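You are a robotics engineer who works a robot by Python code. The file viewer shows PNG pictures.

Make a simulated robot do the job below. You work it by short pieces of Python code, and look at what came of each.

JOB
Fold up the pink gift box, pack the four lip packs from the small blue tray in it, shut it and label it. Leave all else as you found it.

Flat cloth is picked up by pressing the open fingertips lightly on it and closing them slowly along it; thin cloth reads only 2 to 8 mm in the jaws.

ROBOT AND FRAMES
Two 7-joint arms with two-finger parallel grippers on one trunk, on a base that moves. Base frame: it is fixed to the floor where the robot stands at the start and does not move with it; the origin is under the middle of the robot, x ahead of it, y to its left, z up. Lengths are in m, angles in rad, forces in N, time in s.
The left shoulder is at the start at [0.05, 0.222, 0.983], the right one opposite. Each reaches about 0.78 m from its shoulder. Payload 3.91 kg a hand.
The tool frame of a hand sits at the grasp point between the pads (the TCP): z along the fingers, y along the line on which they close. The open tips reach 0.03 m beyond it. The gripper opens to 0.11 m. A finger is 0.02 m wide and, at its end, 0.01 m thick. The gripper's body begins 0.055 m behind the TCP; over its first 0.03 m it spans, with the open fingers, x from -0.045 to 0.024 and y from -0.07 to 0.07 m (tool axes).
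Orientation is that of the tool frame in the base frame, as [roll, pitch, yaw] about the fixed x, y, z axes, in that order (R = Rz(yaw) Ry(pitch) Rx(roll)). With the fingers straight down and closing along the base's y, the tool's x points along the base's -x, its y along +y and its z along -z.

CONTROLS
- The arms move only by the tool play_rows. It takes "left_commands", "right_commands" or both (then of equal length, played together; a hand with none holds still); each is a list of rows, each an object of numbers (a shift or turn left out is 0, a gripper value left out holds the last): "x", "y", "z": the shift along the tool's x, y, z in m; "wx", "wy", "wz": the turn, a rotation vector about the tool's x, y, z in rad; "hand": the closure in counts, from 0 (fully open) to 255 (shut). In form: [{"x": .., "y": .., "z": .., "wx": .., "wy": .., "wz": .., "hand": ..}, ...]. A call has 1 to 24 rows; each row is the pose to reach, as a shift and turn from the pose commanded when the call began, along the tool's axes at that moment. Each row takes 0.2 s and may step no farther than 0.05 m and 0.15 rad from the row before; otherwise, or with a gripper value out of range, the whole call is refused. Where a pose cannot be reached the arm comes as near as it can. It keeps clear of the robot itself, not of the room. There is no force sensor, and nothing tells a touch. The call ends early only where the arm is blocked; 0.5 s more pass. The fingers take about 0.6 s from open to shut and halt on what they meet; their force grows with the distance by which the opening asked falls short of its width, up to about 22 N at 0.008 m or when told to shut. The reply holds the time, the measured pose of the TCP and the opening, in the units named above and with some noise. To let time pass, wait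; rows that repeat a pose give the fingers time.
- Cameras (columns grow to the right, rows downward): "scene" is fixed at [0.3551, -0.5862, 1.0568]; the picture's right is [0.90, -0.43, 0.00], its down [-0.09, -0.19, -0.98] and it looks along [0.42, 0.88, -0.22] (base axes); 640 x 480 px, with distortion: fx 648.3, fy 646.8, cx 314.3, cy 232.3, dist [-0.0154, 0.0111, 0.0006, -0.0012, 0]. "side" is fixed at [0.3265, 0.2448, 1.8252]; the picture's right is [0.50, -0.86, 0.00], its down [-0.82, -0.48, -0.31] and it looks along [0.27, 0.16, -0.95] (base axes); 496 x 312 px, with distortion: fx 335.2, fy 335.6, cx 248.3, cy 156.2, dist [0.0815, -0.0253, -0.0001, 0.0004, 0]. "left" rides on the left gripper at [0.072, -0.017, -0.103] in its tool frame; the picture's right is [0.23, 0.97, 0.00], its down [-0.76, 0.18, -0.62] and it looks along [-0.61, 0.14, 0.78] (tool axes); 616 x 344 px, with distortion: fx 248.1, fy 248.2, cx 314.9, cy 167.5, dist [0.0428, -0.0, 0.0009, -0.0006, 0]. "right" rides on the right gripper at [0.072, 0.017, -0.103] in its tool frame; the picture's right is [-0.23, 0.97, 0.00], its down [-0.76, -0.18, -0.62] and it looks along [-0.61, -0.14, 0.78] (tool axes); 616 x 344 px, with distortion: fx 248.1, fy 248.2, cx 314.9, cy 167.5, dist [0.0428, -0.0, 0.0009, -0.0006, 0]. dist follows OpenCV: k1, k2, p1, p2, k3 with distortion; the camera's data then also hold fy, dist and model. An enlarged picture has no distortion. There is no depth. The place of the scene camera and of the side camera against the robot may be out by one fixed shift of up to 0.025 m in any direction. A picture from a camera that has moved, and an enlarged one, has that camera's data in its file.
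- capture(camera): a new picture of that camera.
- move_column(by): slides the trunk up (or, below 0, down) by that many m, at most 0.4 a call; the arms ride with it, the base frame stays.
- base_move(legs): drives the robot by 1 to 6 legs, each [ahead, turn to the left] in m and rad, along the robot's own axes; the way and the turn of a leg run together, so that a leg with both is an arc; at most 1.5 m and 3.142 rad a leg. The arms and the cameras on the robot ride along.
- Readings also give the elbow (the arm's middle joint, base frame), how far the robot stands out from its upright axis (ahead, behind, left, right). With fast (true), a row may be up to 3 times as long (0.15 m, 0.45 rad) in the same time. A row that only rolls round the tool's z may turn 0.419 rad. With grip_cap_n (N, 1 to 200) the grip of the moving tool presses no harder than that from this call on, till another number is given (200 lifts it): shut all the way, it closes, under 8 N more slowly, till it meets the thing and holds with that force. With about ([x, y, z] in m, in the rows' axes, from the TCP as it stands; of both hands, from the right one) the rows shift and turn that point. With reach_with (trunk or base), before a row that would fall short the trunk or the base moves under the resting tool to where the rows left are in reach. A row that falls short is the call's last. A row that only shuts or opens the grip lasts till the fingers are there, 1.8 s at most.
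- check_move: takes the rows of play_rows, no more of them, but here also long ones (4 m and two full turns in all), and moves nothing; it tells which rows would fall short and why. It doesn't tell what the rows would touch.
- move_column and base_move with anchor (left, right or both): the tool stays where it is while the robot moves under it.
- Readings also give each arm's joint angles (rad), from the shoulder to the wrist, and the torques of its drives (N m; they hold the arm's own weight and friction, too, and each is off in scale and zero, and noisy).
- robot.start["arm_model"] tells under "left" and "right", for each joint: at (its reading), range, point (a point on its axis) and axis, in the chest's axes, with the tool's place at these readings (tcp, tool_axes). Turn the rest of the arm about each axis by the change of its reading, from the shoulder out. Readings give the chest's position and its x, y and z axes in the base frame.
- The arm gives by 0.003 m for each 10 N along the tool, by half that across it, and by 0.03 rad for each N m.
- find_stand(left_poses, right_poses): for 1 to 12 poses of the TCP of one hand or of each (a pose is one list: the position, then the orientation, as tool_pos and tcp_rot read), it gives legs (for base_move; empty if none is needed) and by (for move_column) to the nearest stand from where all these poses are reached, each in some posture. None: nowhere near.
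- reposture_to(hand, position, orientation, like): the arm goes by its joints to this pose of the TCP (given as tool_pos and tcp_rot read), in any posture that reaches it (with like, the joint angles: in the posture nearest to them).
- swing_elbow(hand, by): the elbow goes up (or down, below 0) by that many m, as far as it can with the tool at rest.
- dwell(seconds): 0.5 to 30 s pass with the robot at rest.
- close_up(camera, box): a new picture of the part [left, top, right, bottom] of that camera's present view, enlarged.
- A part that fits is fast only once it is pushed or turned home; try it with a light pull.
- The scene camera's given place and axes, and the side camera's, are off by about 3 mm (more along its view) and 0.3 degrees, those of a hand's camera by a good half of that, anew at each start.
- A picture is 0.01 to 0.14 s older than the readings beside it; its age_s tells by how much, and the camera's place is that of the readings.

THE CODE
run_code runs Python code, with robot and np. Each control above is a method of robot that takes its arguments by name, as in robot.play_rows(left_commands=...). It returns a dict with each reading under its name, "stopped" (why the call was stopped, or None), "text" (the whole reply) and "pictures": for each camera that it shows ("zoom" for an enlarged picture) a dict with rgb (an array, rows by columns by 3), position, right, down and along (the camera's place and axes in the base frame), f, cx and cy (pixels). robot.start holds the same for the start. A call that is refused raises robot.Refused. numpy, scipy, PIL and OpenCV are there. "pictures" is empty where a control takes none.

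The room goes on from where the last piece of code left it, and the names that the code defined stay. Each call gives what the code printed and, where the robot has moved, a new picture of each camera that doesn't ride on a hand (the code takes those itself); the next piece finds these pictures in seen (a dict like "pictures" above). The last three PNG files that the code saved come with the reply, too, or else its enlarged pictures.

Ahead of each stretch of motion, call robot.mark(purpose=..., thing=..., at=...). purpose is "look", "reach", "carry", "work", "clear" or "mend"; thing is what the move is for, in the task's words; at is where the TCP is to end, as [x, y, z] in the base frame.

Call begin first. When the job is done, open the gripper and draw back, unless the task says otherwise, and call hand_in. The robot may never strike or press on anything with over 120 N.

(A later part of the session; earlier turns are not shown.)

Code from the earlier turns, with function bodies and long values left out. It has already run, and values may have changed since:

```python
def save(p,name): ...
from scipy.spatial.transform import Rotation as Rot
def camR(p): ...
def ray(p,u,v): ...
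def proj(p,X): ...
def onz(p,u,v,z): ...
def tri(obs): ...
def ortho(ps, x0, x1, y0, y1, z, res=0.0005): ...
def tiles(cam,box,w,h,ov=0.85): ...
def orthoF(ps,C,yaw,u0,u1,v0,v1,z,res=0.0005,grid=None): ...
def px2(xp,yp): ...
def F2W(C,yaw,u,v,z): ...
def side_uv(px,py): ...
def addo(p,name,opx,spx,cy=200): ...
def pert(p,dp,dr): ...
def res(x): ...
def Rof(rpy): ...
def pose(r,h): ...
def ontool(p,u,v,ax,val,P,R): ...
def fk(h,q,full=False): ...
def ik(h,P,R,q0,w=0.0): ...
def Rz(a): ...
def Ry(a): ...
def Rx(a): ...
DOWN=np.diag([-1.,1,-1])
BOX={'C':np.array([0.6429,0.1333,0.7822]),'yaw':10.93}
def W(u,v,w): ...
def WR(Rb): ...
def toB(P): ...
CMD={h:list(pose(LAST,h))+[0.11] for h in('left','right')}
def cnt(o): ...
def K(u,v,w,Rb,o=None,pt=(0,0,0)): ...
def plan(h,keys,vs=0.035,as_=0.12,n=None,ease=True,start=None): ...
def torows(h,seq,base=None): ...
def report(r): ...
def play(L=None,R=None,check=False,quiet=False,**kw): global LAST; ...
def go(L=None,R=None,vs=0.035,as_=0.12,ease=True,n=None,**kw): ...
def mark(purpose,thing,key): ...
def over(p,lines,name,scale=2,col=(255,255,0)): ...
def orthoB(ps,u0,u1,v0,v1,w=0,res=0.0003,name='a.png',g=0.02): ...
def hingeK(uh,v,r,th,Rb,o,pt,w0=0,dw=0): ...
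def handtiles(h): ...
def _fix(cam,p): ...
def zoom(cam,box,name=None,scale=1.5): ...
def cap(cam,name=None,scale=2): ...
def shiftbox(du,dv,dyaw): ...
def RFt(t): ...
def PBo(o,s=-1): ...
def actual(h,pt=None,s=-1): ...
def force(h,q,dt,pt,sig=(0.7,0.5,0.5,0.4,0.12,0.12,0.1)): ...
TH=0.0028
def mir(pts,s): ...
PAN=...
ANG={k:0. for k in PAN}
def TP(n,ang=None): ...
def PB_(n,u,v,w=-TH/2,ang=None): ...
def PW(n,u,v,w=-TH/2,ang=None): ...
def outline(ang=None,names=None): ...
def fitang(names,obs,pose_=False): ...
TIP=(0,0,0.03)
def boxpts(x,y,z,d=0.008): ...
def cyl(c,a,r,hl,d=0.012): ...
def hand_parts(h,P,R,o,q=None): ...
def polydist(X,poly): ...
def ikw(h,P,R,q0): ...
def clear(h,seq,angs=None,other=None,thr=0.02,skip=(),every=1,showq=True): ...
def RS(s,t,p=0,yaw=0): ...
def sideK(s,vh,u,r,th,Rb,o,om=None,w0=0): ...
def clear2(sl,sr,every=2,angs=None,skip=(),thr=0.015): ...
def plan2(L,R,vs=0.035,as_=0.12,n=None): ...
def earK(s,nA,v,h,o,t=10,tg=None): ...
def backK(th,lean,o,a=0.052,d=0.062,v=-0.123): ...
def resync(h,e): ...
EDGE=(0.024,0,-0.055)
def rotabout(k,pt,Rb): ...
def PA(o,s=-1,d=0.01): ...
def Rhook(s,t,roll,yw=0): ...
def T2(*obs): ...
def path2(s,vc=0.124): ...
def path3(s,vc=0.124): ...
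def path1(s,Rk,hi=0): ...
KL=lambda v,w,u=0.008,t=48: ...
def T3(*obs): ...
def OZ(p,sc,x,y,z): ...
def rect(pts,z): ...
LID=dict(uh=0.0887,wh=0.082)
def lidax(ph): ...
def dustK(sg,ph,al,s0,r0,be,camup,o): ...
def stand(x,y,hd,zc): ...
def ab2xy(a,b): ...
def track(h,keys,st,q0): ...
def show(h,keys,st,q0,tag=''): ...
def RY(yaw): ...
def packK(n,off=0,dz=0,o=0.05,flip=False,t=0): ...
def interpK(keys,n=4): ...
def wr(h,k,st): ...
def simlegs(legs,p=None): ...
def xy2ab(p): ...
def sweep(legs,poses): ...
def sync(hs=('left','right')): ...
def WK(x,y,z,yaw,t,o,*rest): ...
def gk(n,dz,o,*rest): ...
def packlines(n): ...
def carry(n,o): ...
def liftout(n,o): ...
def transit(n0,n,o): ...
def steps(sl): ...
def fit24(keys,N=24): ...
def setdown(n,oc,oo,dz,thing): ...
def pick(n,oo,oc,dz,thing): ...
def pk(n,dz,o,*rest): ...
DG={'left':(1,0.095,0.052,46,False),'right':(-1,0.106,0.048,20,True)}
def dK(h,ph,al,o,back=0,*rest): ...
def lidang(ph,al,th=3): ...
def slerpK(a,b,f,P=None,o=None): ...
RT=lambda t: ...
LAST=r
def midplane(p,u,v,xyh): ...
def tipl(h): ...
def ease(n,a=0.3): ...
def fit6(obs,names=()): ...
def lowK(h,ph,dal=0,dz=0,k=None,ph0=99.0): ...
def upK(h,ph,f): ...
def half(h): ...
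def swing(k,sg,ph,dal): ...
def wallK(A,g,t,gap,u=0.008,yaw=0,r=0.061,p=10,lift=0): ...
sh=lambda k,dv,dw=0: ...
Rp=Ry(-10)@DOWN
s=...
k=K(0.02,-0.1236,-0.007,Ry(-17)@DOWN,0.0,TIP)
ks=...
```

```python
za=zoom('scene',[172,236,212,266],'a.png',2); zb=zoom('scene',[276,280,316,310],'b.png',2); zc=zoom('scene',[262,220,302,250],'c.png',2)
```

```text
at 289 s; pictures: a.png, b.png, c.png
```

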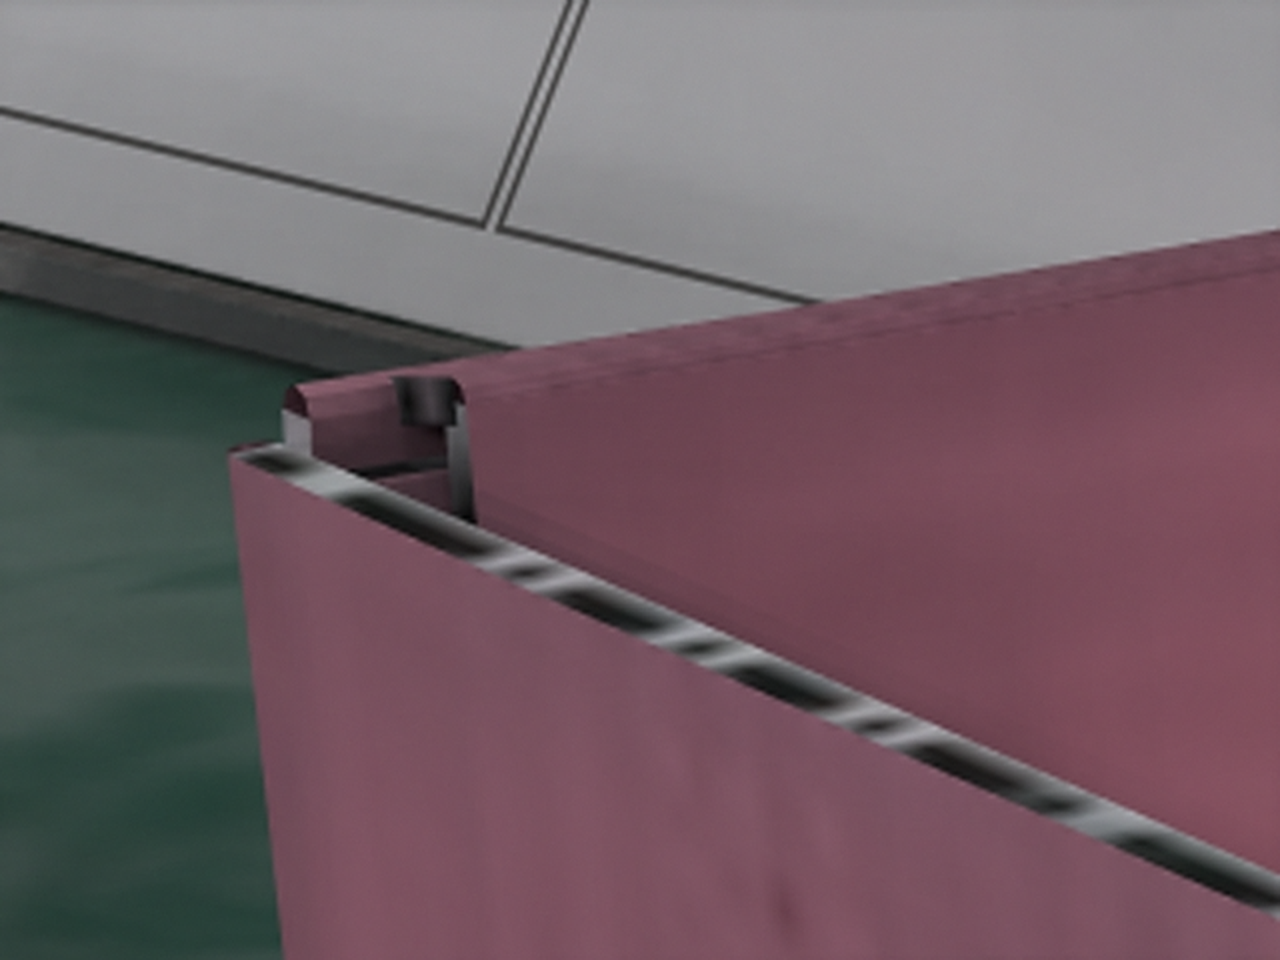

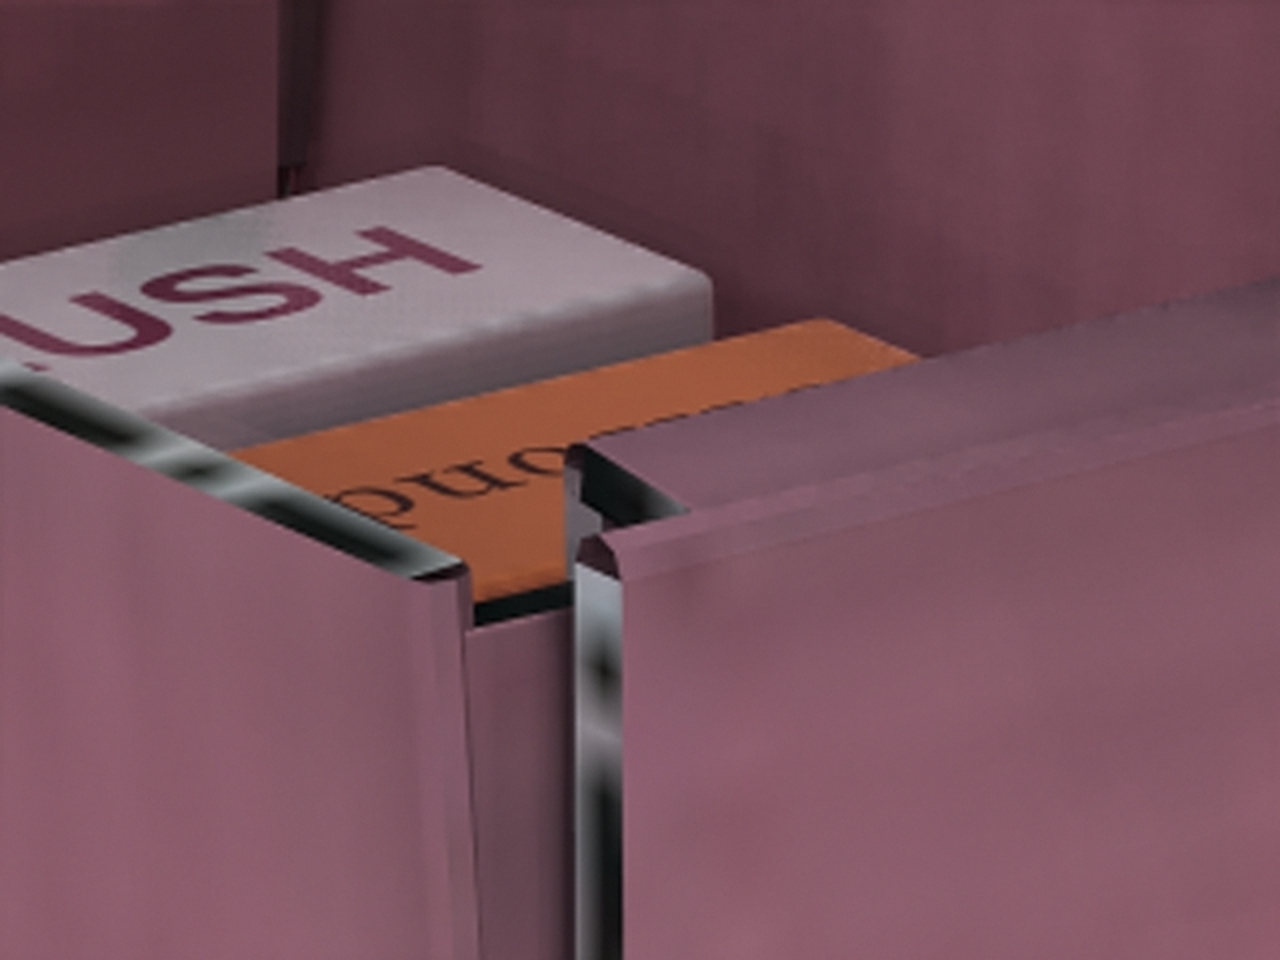

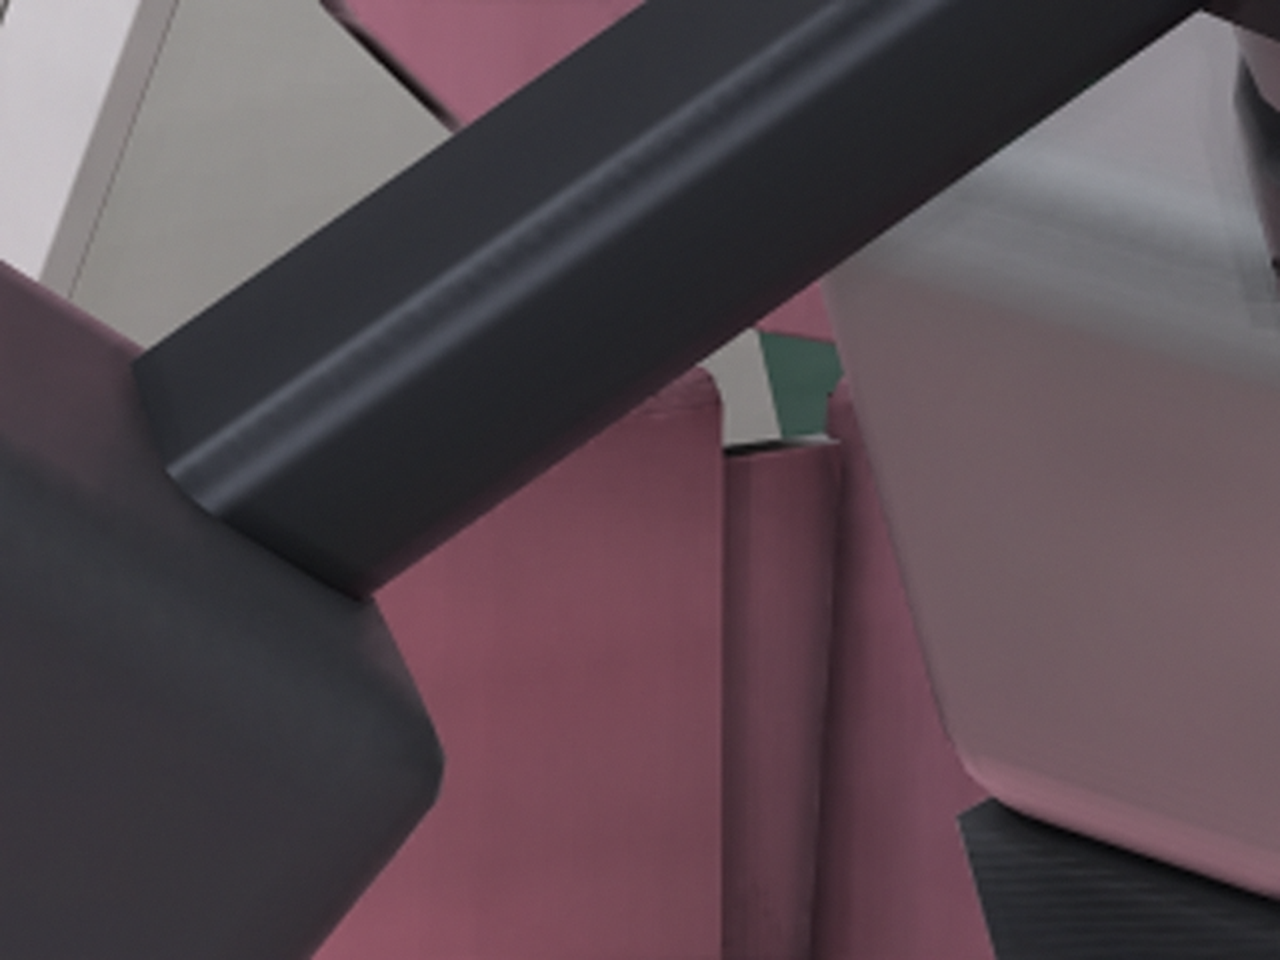

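```python
def onv(p,sc,x,y,v):
    rr=ray(p,(x+.5)/sc-.5,(y+.5)/sc-.5); d=rr[1] if isinstance(rr,tuple) else rr
    o=toB(p['position']); d=Rz(BOX['yaw']).T@d; return o+d*(v-o[1])/d[1]
for dv in(0.006,0.007):
    Lo,Li=onv(za,2,296,385,0.127),onv(za,2,452,376,0.127-dv); Ro,Ri=onv(zb,2,597,534,-0.127),onv(zb,2,582,442,-0.127+dv)
    print(dv,'left',Lo.round(4),(Li-Lo).round(4),'right',Ro.round(4),(Ri-Ro).round(4))
zd=zoom('right',[470,0,616,110],'a.png',2); pR=cap('right','b.png',2)
```

```text
0.006 left [-0.0776  0.127   0.0699] [ 0.0045 -0.006   0.0009] right [-0.0721 -0.127   0.068 ] [0.0036 0.006  0.0009]
0.007 left [-0.0776  0.127   0.0699] [ 0.004  -0.007   0.0012] right [-0.0721 -0.127   0.068 ] [0.0043 0.007  0.0005]
at 289 s; pictures: a.png, b.png
```

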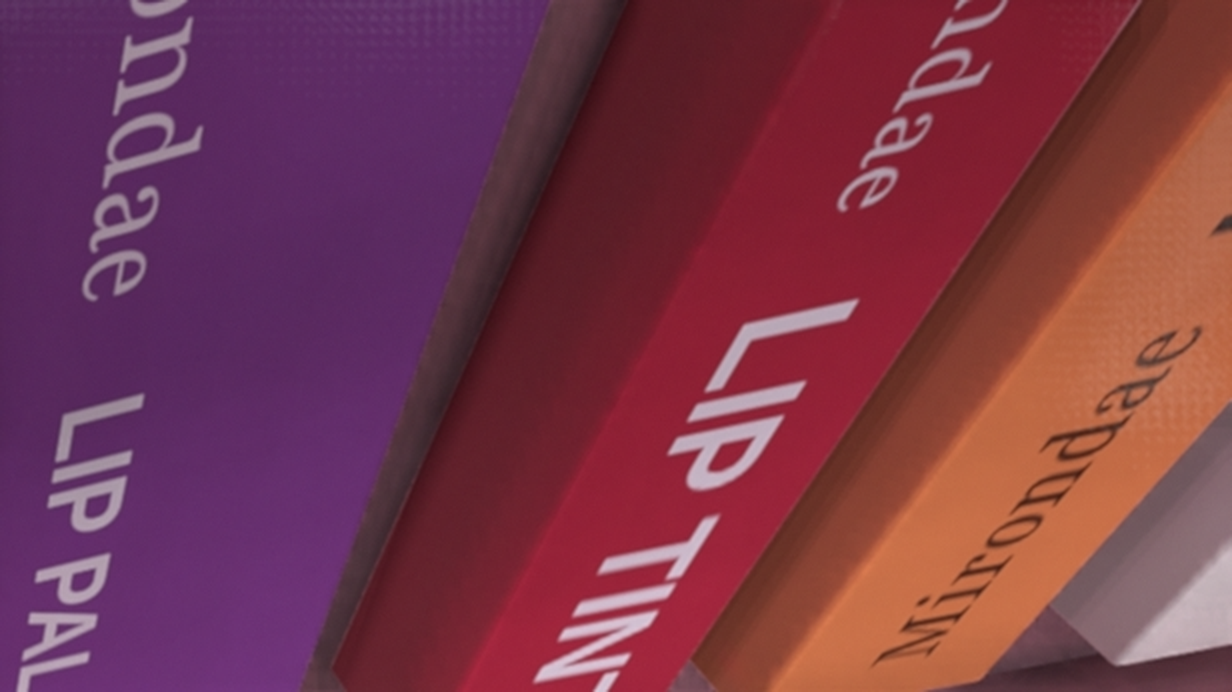

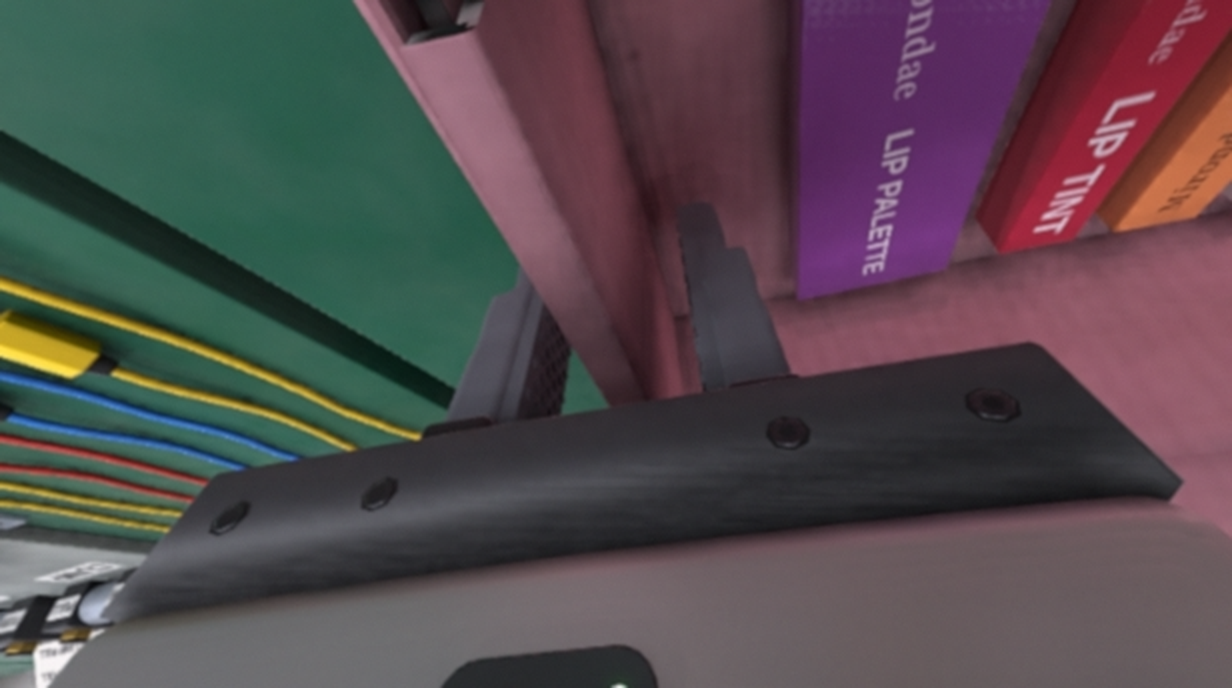

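```python
ANG.update(oR=90,sR=82,iR=98,sL=82,iL=98,F=87,B=87); ANG.update(lidang(99,92)); ANG['dR']=53
pA=zoom('scene',[150,60,500,380],None,1.5); pT=zoom('side',[270,95,440,240],None,2)
ol=outline(names=['base','F','B','lid','tuck','dL','dR','oL','oR']); over(pA,ol,'a.png',2); over(pT,ol,'b.png',2.5)
```

```text
at 289 s; pictures: a.png, b.png
```

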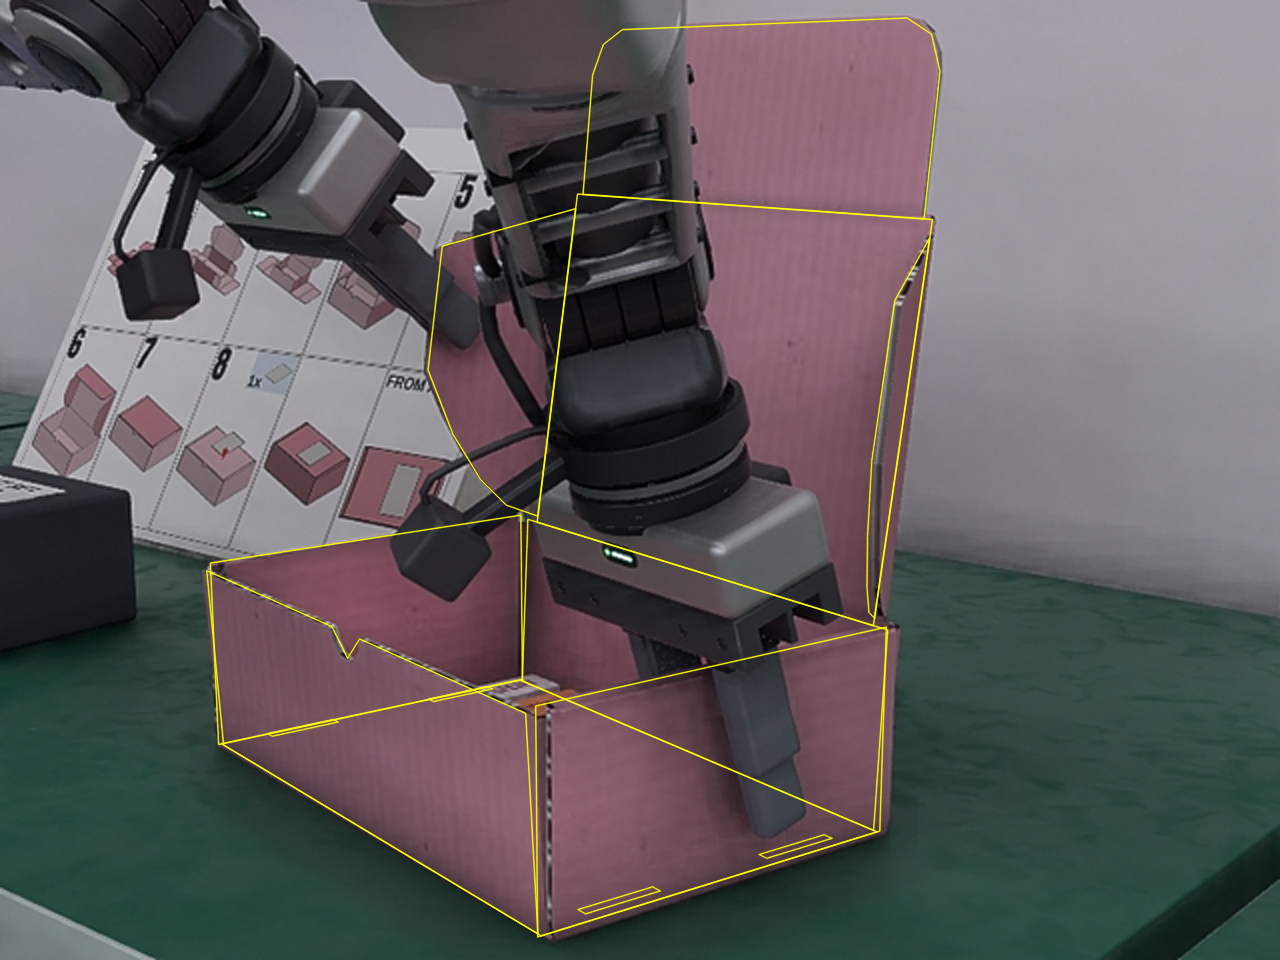

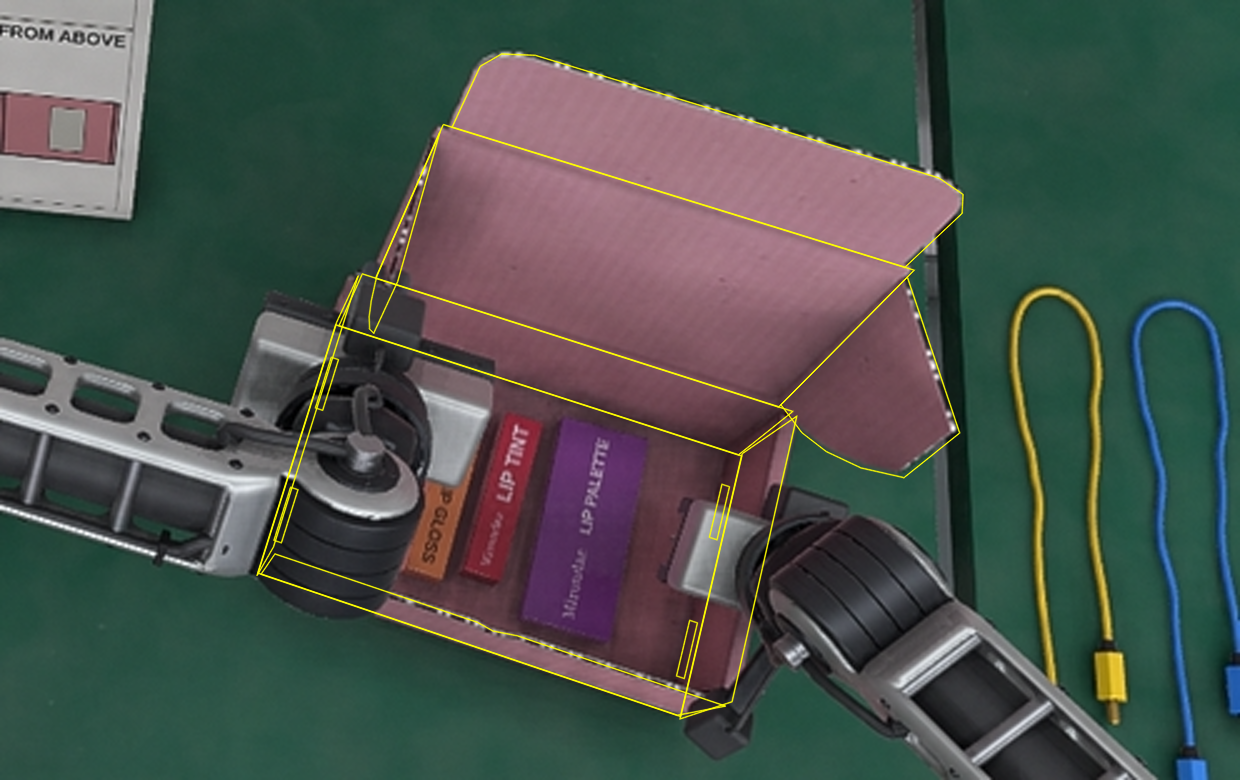

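```python
obs=[(za,2,248,452,'F',-0.1635,0.125),(zb,2,443,573,'F',-0.1635,-0.125),(zb,2,598,570,'oR',-0.083,-0.2115),(za,2,296,412,'oL',-0.083,0.2115),(pA,2,215,741,'base',-0.0815,0.127),(pA,2,548,933,'base',-0.0815,-0.127),(pA,2,887,829,'oR',0.083,-0.127),
 (pA,2,896,628,'B',0.164,-0.125),(pA,2,933,217,'lid',0.324,-0.117),(pA,2,900,299,'dR',0.291,-0.191),(pA,2,439,247,'dL',0.291,0.191),(pT,2.5,441,127,'lid',0.324,0.117),(pT,2.5,911,267,'lid',0.324,-0.117),(pT,2.5,955,432,'dR',0.291,-0.191),(pT,2.5,905,470,'dR',0.234,-0.191),(pT,2.5,684,714,'base',-0.0815,-0.127)]
x,a=fit6(obs,('F','B','lid','dR'))
hl,hr=[PB_('lid',0.164,v,ang=a) for v in(0.117,-0.117)]; print(hl.round(4),hr.round(4))
shiftbox(x[0]/1000,x[1]/1000,x[5]); ANG.update(F=x[6],B=x[7],lid=x[8]-x[4],dR=x[9])
hinge=PB_('lid',0.164,0); LID.update(uh=float(hinge[0]),wh=float(hinge[2])); PH=180-ANG['B']-ANG['lid']; print(LID,PH)
P,R=pose(LAST,'left'); T=np.linalg.inv(TP('dL')); tip=T@np.r_[toB(P+R@np.array(TIP)),1]; ax=T[:3,:3]@Rz(BOX['yaw']).T@R[:,2]; yy=T[:3,:3]@Rz(BOX['yaw']).T@R[:,1]
print('left s0 %.4f r0 %.4f off %.4f beta %.1f'%(tip[0]-0.164,abs(tip[1])-0.117,tip[2]+0.0014,np.degrees(np.arctan2(abs(ax[1]),-ax[0]))),'normal',yy.round(3))
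```

```text
du dv dw mm [ 0.4 -0.6  0.2] rot uvw deg [ 0.19 -0.18  1.03] {'F': np.float64(86.9), 'B': np.float64(85.0), 'lid': np.float64(-2.8), 'dR': np.float64(53.8)} res mm [-0.2  0.3  0.3  0.4 -1.6 -2.7 -0.5 -1.3  1.9  1.6  1.   1.6 -1.9 -0.3 -0.2 -0.3  0.1  0.3 -1.   1.6 -0.3  0.2 -0.2  0.5  1.5 -0.2  1.9 -1.8 -1.3
  0.9  0.2 -0.8]
[0.0867 0.1177 0.0816] [ 0.0909 -0.1163  0.0809]
{'uh': 0.08865676606359678, 'wh': 0.08078899378573118} 97.62229844636671
left s0 0.0911 r0 0.0501 off -0.0034 beta 56.8 normal [-0.002 -0.045 -0.999]
at 289 s; pictures: none, as the robot has not moved
```

```python
ANG['dL']=89
DG['right']=(-1,0.109,0.047,18,True)
preR=dK('right',PH,53.8,0.030,0.040)
print(toB(preR[0]+preR[1]@np.array(TIP)))
kr=[(*K(0.0,-0.124,0.065,Ry(-17)@DOWN,0.032,TIP),0.025),K(-0.012,-0.128,0.11,Ry(-16)@Rz(-14)@DOWN,0.032,TIP),K(-0.022,-0.15,0.18,Ry(-14)@Rx(6)@Rz(-62)@DOWN,0.031,TIP),K(0.005,-0.16,0.236,Ry(-12)@Rx(10)@Rz(-115)@DOWN,0.03,TIP),preR]
s2=plan('right',kr,vs=0.035,as_=0.136); print(len(s2))
clear2([tuple(CMD['left'])],s2,every=2,skip=('dL',))
poly=[PW('dR',u,v) for u,v in PAN['dR'][3]]; print([int(1000*polydist(hand_parts('right',*k[:3])['fingers'],poly)) for k in s2[-8:]])
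play(None,s2,check=True)
kL0=tuple(CMD['left'])
def LK(ph,al,k=None,ph0=None,al0=89):
    ph0=ph0 or PH; return rotabout(swing(k or kL0,1,ph0,al-al0),(LID['uh'],0,LID['wh']),Ry(ph-ph0))
seq=[(PH,95),(PH,100),(90,100),(80,100),(70,98),(62,95),(55,93)]
clear2([LK(*s) for s in seq],[dK('right',p,a+2,0) for p,a in seq],every=1,angs=[lidang(*s) for s in seq],skip=('dL','dR'))
play([LK(*s) for s in seq],None,check=True)
```

```text
[ 0.0607 -0.1521  0.2329]
25
0 [ 1.76 -1.52  1.57] [ 1.77  1.   -2.16] 
2 [ 1.76 -1.52  1.57] [ 1.84  1.07 -2.15] 
4 [ 1.76 -1.52  1.57] [ 1.89  1.17 -1.95] 
6 [ 1.76 -1.52  1.57] [ 1.89  1.21 -1.8 ] 
8 [ 1.76 -1.52  1.57] [ 1.88  1.24 -1.63] 
10 [ 1.76 -1.52  1.57] [ 1.87  1.26 -1.43] 
12 [ 1.76 -1.52  1.57] [ 1.84  1.31 -1.23] 
14 [ 1.76 -1.52  1.57] [ 1.78  1.36 -1.02] 
16 [ 1.76 -1.52  1.57] [ 1.71  1.38 -0.81] 
18 [ 1.76 -1.52  1.57] [ 1.65  1.39 -0.63] 
20 [ 1.76 -1.52  1.57] [ 1.56  1.39 -0.47] 
22 [ 1.76 -1.52  1.57] [ 1.42  1.41 -0.33] 
24 [ 1.76 -1.52  1.57] [ 1.24  1.44 -0.22] 
[33, 31, 28, 26, 23, 20, 19, 20]
check 25 rows: every row is in reach
0 [ 1.69 -1.61  1.63] [ 0.03 -1.79 -3.  ] right IK 0.062 0.98
1 [ 1.61 -1.68  1.68] [ 0.03 -1.77 -3.  ] right IK 0.064 0.98
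2 [ 1.71 -1.72  1.8 ] [ 0.03 -1.74 -3.  ] right IK 0.086 1.01
3 [ 1.77 -1.8   1.94] [ 0.03 -1.7  -3.  ] right IK 0.115 1.06
4 [ 1.8  -1.86  2.05] [ 0.03 -1.65 -3.  ] right IK 0.142 1.14
5 [ 1.8  -1.9   2.12] [ 0.03 -1.6  -3.  ] right IK 0.161 1.22
6 [ 1.75 -1.95  2.18] [ 0.03 -1.54 -3.  ] right IK 0.177 1.29
check 7 rows: every row is in reach
at 289 s; pictures: scene, side
```

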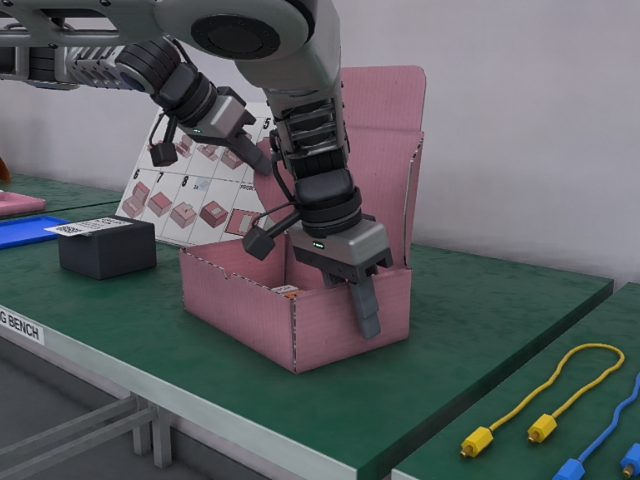

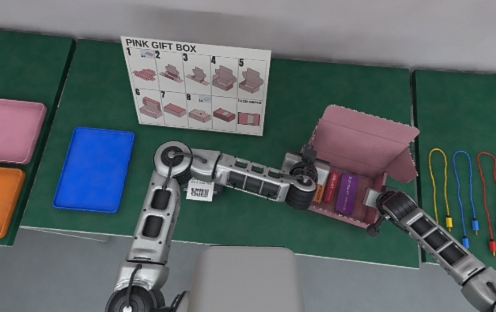

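```python
def stepsH(h,sl): 
    s=[tuple(CMD[h])]+list(sl); return round(max(np.linalg.norm(a[0]-b[0]) for a,b in zip(s,s[1:])),3),round(max(Rot.from_matrix(a[1].T@b[1]).magnitude() for a,b in zip(s,s[1:])),3)
s2=plan('right',kr,vs=0.035,as_=0.136,n=24); print(stepsH('right',s2)); assert stepsH('right',s2)[1]<0.149
mark('reach','right dust flap of the lid',dK('right',PH,53.8,0))
r=play(None,s2)
ol=outline(names=['base','F','B','lid','tuck','dL','dR','oL','oR'])
pR=cap('right',None); over(pR,ol+tipl('right'),'c.png',2)
z1=zoom('side',[350,165,400,235],'a.png',2); z4=zoom('right',[120,0,240,130],'b.png',2)
```

```text
(np.float64(0.021), 0.136)
t 294.3 stopped None chest z 1.1402
L box [0.028  0.1189 0.1972] err_mm [-1.6  1.4  0.3] rot_err [ 0.008 -0.014 -0.003] grip 0.0025 q [ 1.48  0.25 -1.6   1.78  0.62 -1.53  1.57] tq [11.9 -1.3  5.2  0.6  0.2  0.5  0.2]
R box [ 0.0578 -0.1579  0.2596] err_mm [ 0.7 -0.3 -2.6] rot_err [0.    0.002 0.   ] grip 0.0320 q [ 1.9   0.79 -1.83  1.24 -1.23  1.45 -0.22] tq [10.   0.5  5.9 -1.8 -0.2 -0.3 -0.2]
at 294 s; pictures: scene, side, c.png, a.png, b.png
```

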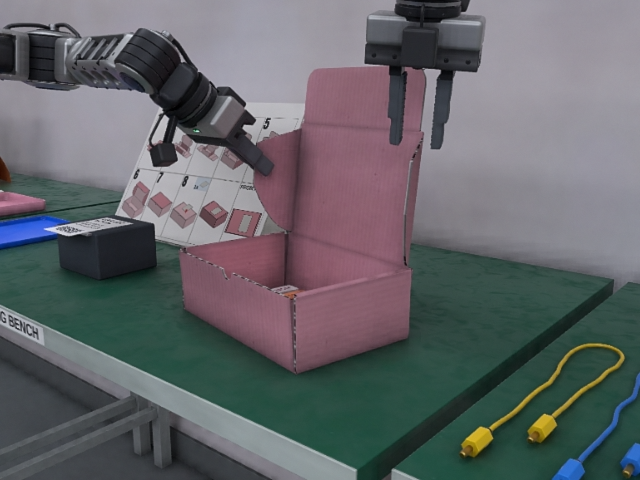

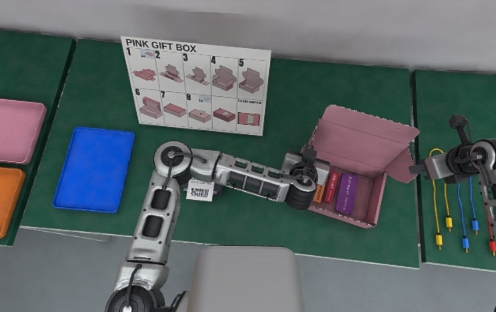

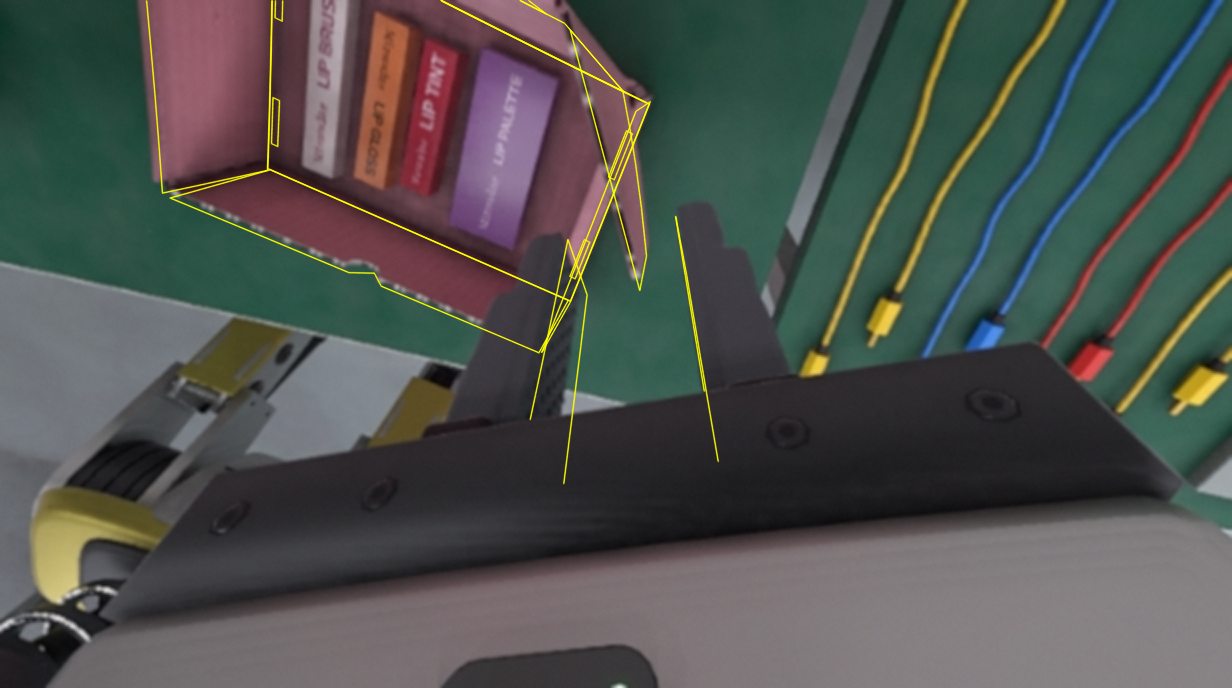

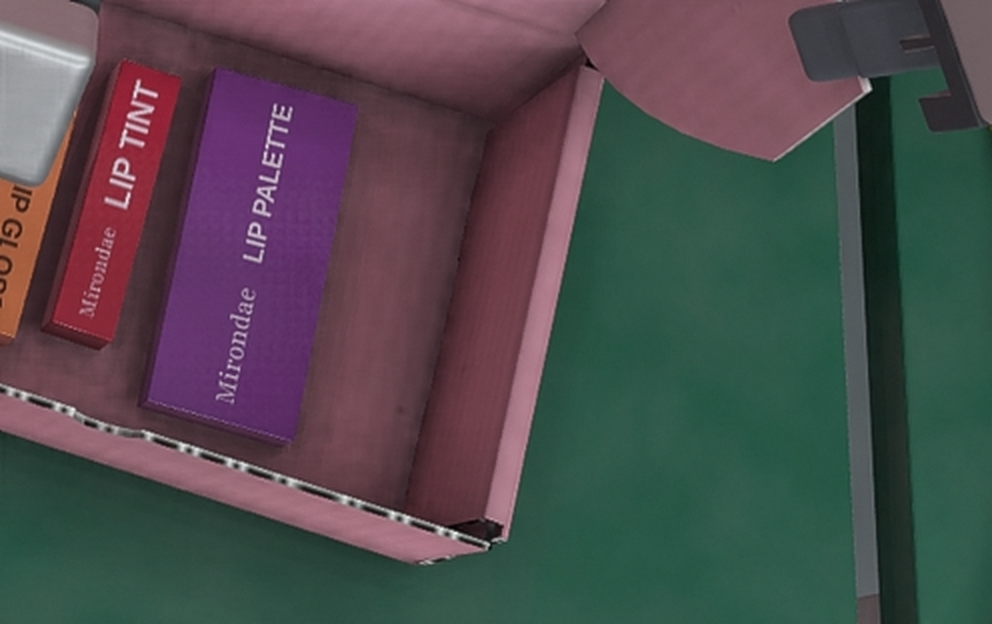

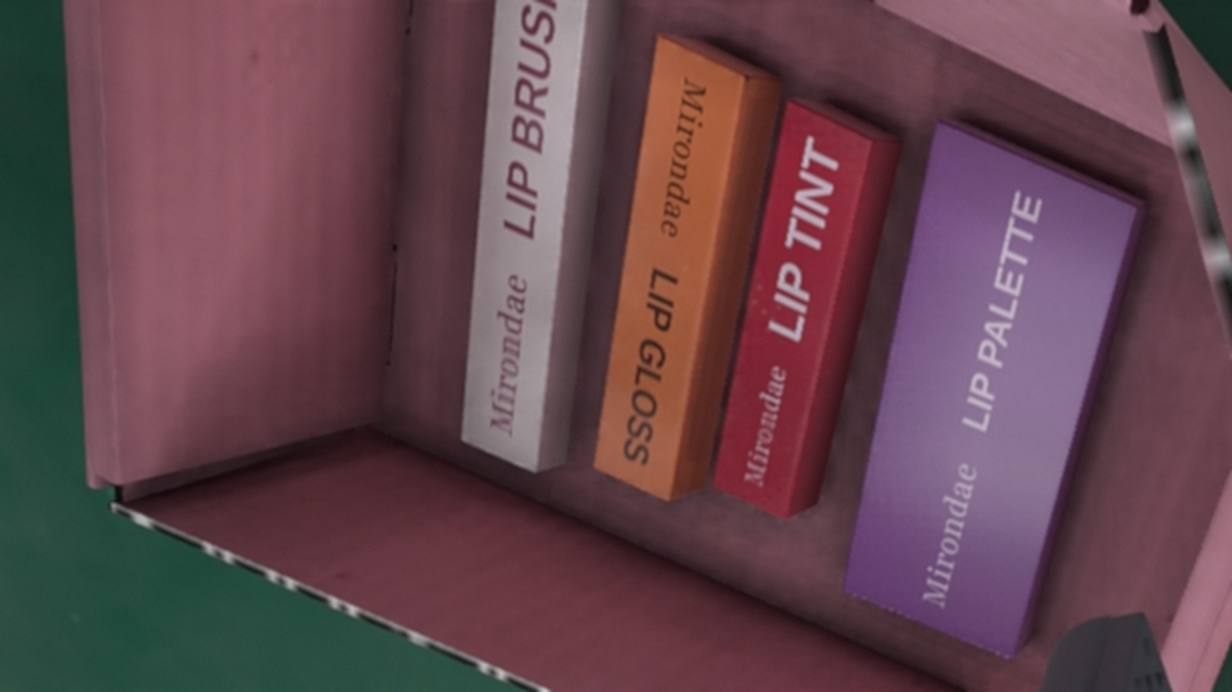

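```python
resync('right',[0.5,0,-2])
sr=plan('right',[dK('right',PH,53.8,0.016)],vs=0.014)
mark('reach','right dust flap of the lid',sr[-1])
r=play(None,sr+[dK('right',PH,53.8,0.0)]); 
if 0.0015<r['right_grip_width']<0.004:
    e=ease(9,0.3); kL0=tuple(CMD['left'])
    fr=[dK('right',PH+1.5*np.sin(np.pi*t/2),53.8+(103-53.8)*t,0.0) for t in e]; fl=[LK(PH+1.5*np.sin(np.pi*t/2),89+12*t) for t in e]
    mark('work','dust flaps of the lid',fr[-1]); r=play(fl,fr)
    ANG.update(lidang(PH+1.5,101)); ANG['dR']=103
z2=zoom('scene',[365,240,425,285],'a.png',2); z5=zoom('right',[250,30,370,120],'b.png',2); z3=zoom('left',[280,0,390,62],'c.png',2)
```

```text
t 296.6 stopped None chest z 1.1402
L box [0.028  0.1189 0.1972] err_mm [-1.6  1.4  0.3] rot_err [ 0.006 -0.013 -0.006] grip 0.0025 q [ 1.48  0.25 -1.6   1.78  0.62 -1.53  1.57] tq [12.3 -1.3  5.1  0.6  0.3  0.4  0.2]
R box [ 0.0625 -0.151   0.224 ] err_mm [ 0.6 -0.8  0.9] rot_err [-0.003  0.     0.002] grip 0.0026 q [ 1.83  0.78 -1.84  1.26 -1.25  1.37 -0.21] tq [10.2  1.4  6.4 -2.7 -0.2  0.  -0.1]
t 298.8 stopped None chest z 1.1395
L box [0.0325 0.101  0.199 ] err_mm [-1.7 -1.2  0.9] rot_err [ 0.006 -0.011 -0.012] grip 0.0025 q [ 1.48  0.09 -1.57  1.59  0.65 -1.69  1.66] tq [11.5  0.   4.4  0.1  0.7 -0.1  0.2]
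R box [ 0.0578 -0.1065  0.2257] err_mm [ 1.5 -2.2  0.4] rot_err [ 0.004 -0.002  0.004] grip 0.0026 q [ 1.94  0.63 -1.98  1.38 -1.39  1.38  0.89] tq [10.3  0.4  5.6 -3.4 -0.4  0.2 -0. ]
at 299 s; pictures: scene, side, a.png, b.png, c.png
```

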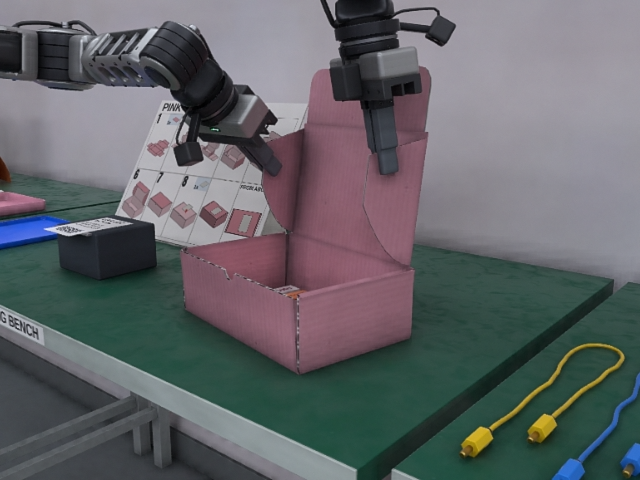

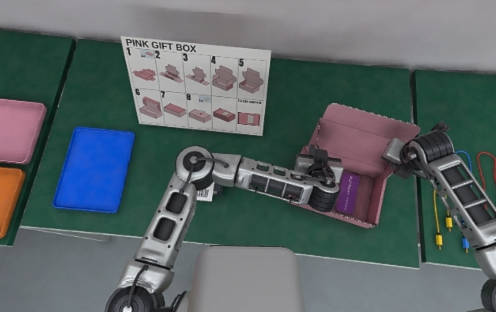

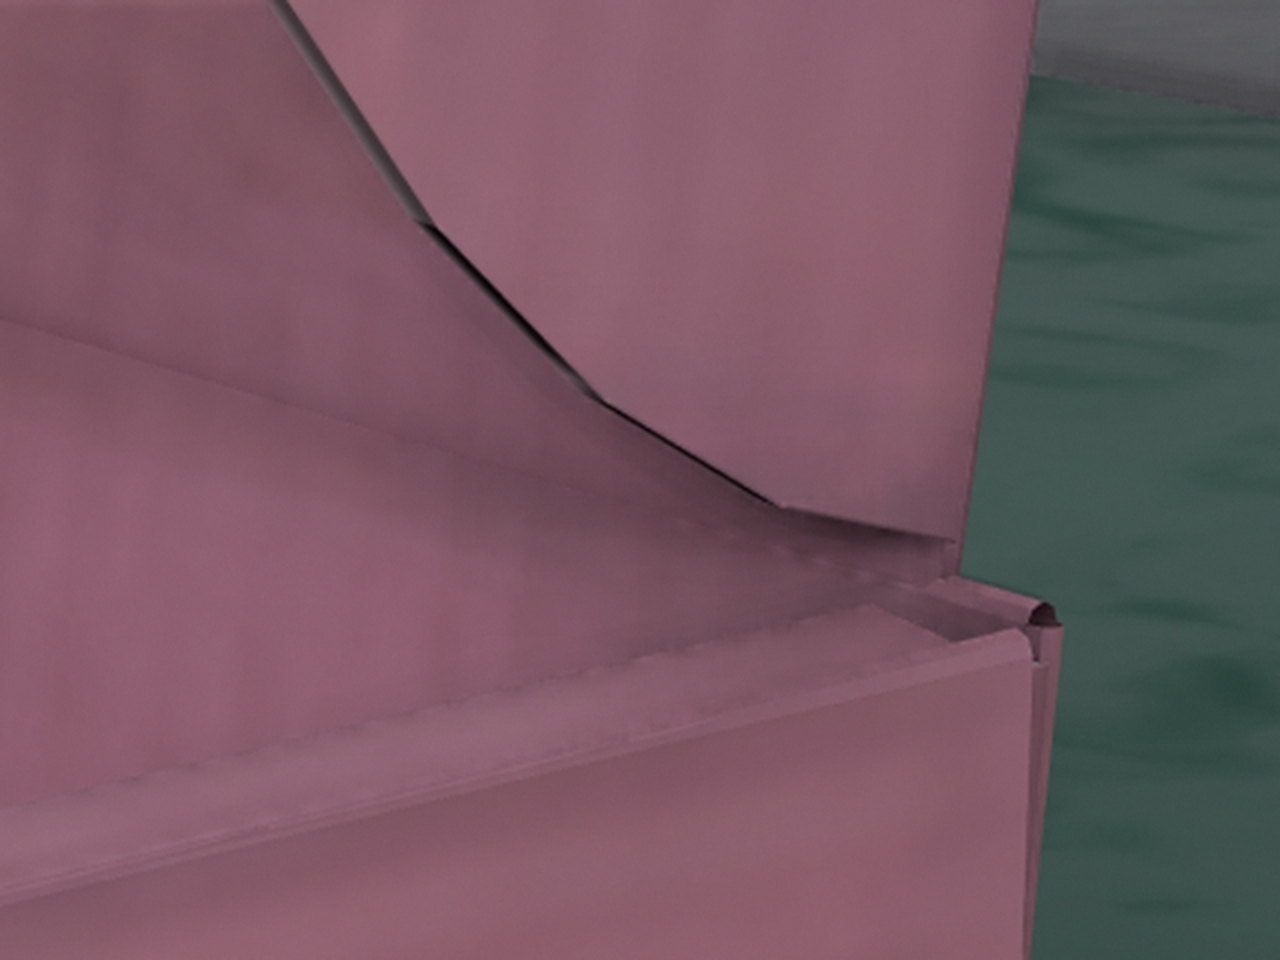

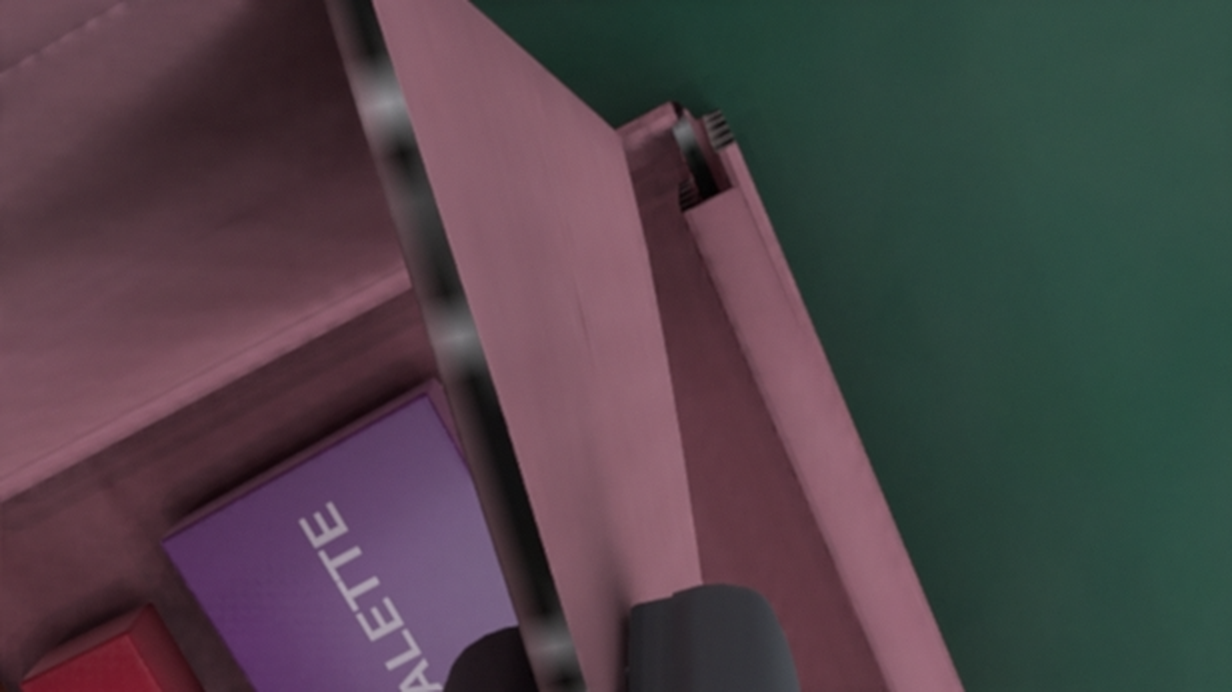

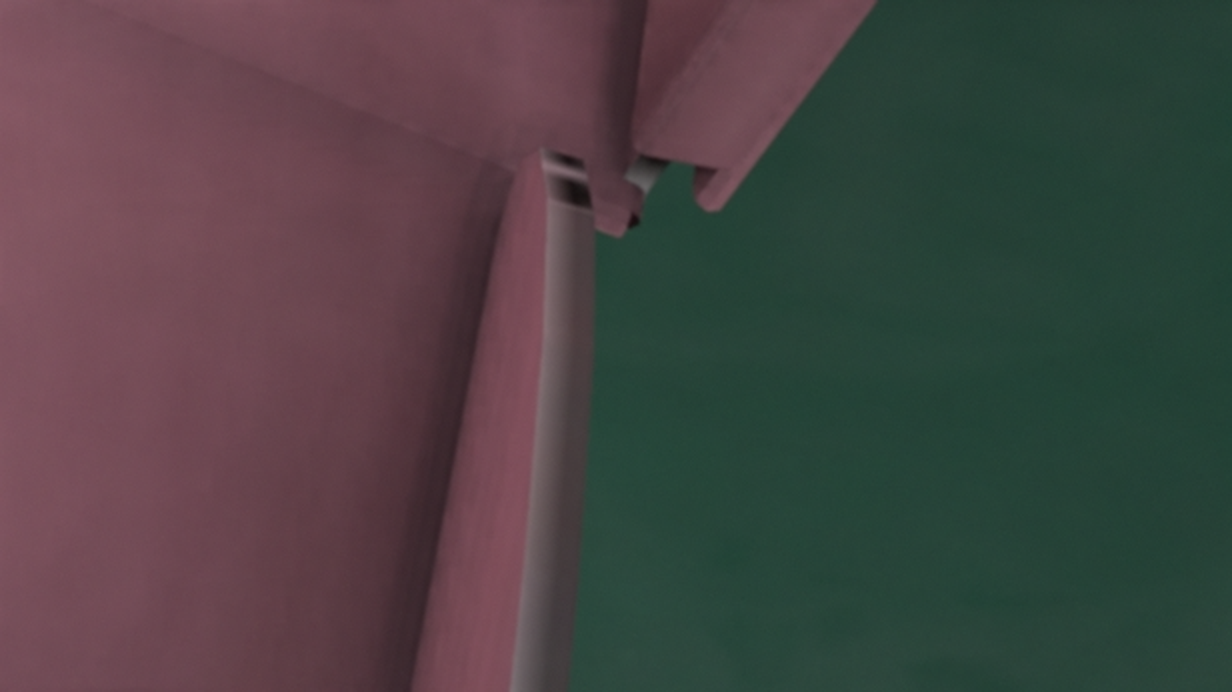

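```python
for n in PAN: print(n,PAN[n])
print(TIP,TH)
report(LAST)
ps=cap('scene','a.png',2); pd=cap('side','b.png',2.5)
```

```text
base (None, None, None, [(-0.0815, -0.127), (-0.0815, 0.127), (0.0815, 0.127), (0.0815, -0.127)])
F ('base', (-0.0815, 0), (0, 1, 0), [(-0.0815, 0.125), (-0.1635, 0.125), (-0.1635, 0.011), (-0.153, 0), (-0.1635, -0.011), (-0.1635, -0.125), (-0.0815, -0.125)])
B ('base', (0.0815, 0), (0, -1, 0), [(0.0815, 0.125), (0.164, 0.125), (0.164, -0.125), (0.0815, -0.125)])
lid ('B', (0.164, 0), (0, -1, 0), [(0.164, 0.117), (0.324, 0.117), (0.324, -0.117), (0.164, -0.117)])
tuck ('lid', (0.324, 0), (0, -1, 0), [(0.324, 0.1125), (0.38, 0.1125), (0.394, 0.106), (0.4005, 0.092), (0.4005, -0.092), (0.394, -0.106), (0.38, -0.1125), (0.324, -0.1125)])
eFL ('F', (0, 0.125), (1, 0, 0), [(-0.0845, 0.125), (-0.0845, 0.198), (-0.088, 0.202), (-0.1465, 0.202), (-0.159, 0.177), (-0.162, 0.125)])
eBL ('B', (0, 0.125), (1, 0, 0), [(0.0845, 0.125), (0.0845, 0.198), (0.088, 0.202), (0.1465, 0.202), (0.159, 0.177), (0.162, 0.125)])
oL ('base', (0, 0.127), (1, 0, 0), [(-0.083, 0.127), (-0.083, 0.2115), (0.083, 0.2115), (0.083, 0.127)])
sL ('oL', (0, 0.2115), (1, 0, 0), [(-0.0785, 0.2115), (-0.0785, 0.2175), (0.0785, 0.2175), (0.0785, 0.2115)])
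iL ('sL', (0, 0.2175), (1, 0, 0), [(-0.0785, 0.2175), (-0.076, 0.299), (-0.058, 0.299), (-0.057, 0.302), (-0.029, 0.302), (-0.028, 0.299), (0.028, 0.299), (0.029, 0.302), (0.057, 0.302), (0.058, 0.299), (0.076, 0.299), (0.0785, 0.2175)])
dL ('lid', (0, 0.117), (1, 0, 0), [(0.167, 0.117), (0.172, 0.137), (0.184, 0.154), (0.205, 0.173), (0.234, 0.191), (0.291, 0.191), (0.317, 0.117)])
eFR ('F', (0, -0.125), (-1, 0, 0), [(-0.0845, -0.125), (-0.0845, -0.198), (-0.088, -0.202), (-0.1465, -0.202), (-0.159, -0.177), (-0.162, -0.125)])
eBR ('B', (0, -0.125), (-1, 0, 0), [(0.0845, -0.125), (0.0845, -0.198), (0.088, -0.202), (0.1465, -0.202), (0.159, -0.177), (0.162, -0.125)])
oR ('base', (0, -0.127), (-1, 0, 0), [(-0.083, -0.127), (-0.083, -0.2115), (0.083, -0.2115), (0.083, -0.127)])
sR ('oR', (0, -0.2115), (-1, 0, 0), [(-0.0785, -0.2115), (-0.0785, -0.2175), (0.0785, -0.2175), (0.0785, -0.2115)])
iR ('sR', (0, -0.2175), (-1, 0, 0), [(-0.0785, -0.2175), (-0.076, -0.299), (-0.058, -0.299), (-0.057, -0.302), (-0.029, -0.302), (-0.028, -0.299), (0.028, -0.299), (0.029, -0.302), (0.057, -0.302), (0.058, -0.299), (0.076, -0.299), (0.0785, -0.2175)])
dR ('lid', (0, -0.117), (-1, 0, 0), [(0.167, -0.117), (0.172, -0.137), (0.184, -0.154), (0.205, -0.173), (0.234, -0.191), (0.291, -0.191), (0.317, -0.117)])
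(0, 0, 0.03) 0.0028
t 298.8 stopped None chest z 1.1395
L box [0.0325 0.101  0.199 ] err_mm [-1.7 -1.2  0.9] rot_err [ 0.006 -0.011 -0.012] grip 0.0025 q [ 1.48  0.09 -1.57  1.59  0.65 -1.69  1.66] tq [11.5  0.   4.4  0.1  0.7 -0.1  0.2]
R box [ 0.0578 -0.1065  0.2257] err_mm [ 1.5 -2.2  0.4] rot_err [ 0.004 -0.002  0.004] grip 0.0026 q [ 1.94  0.63 -1.98  1.38 -1.39  1.38  0.89] tq [10.3  0.4  5.6 -3.4 -0.4  0.2 -0. ]
at 299 s; pictures: a.png, b.png
```

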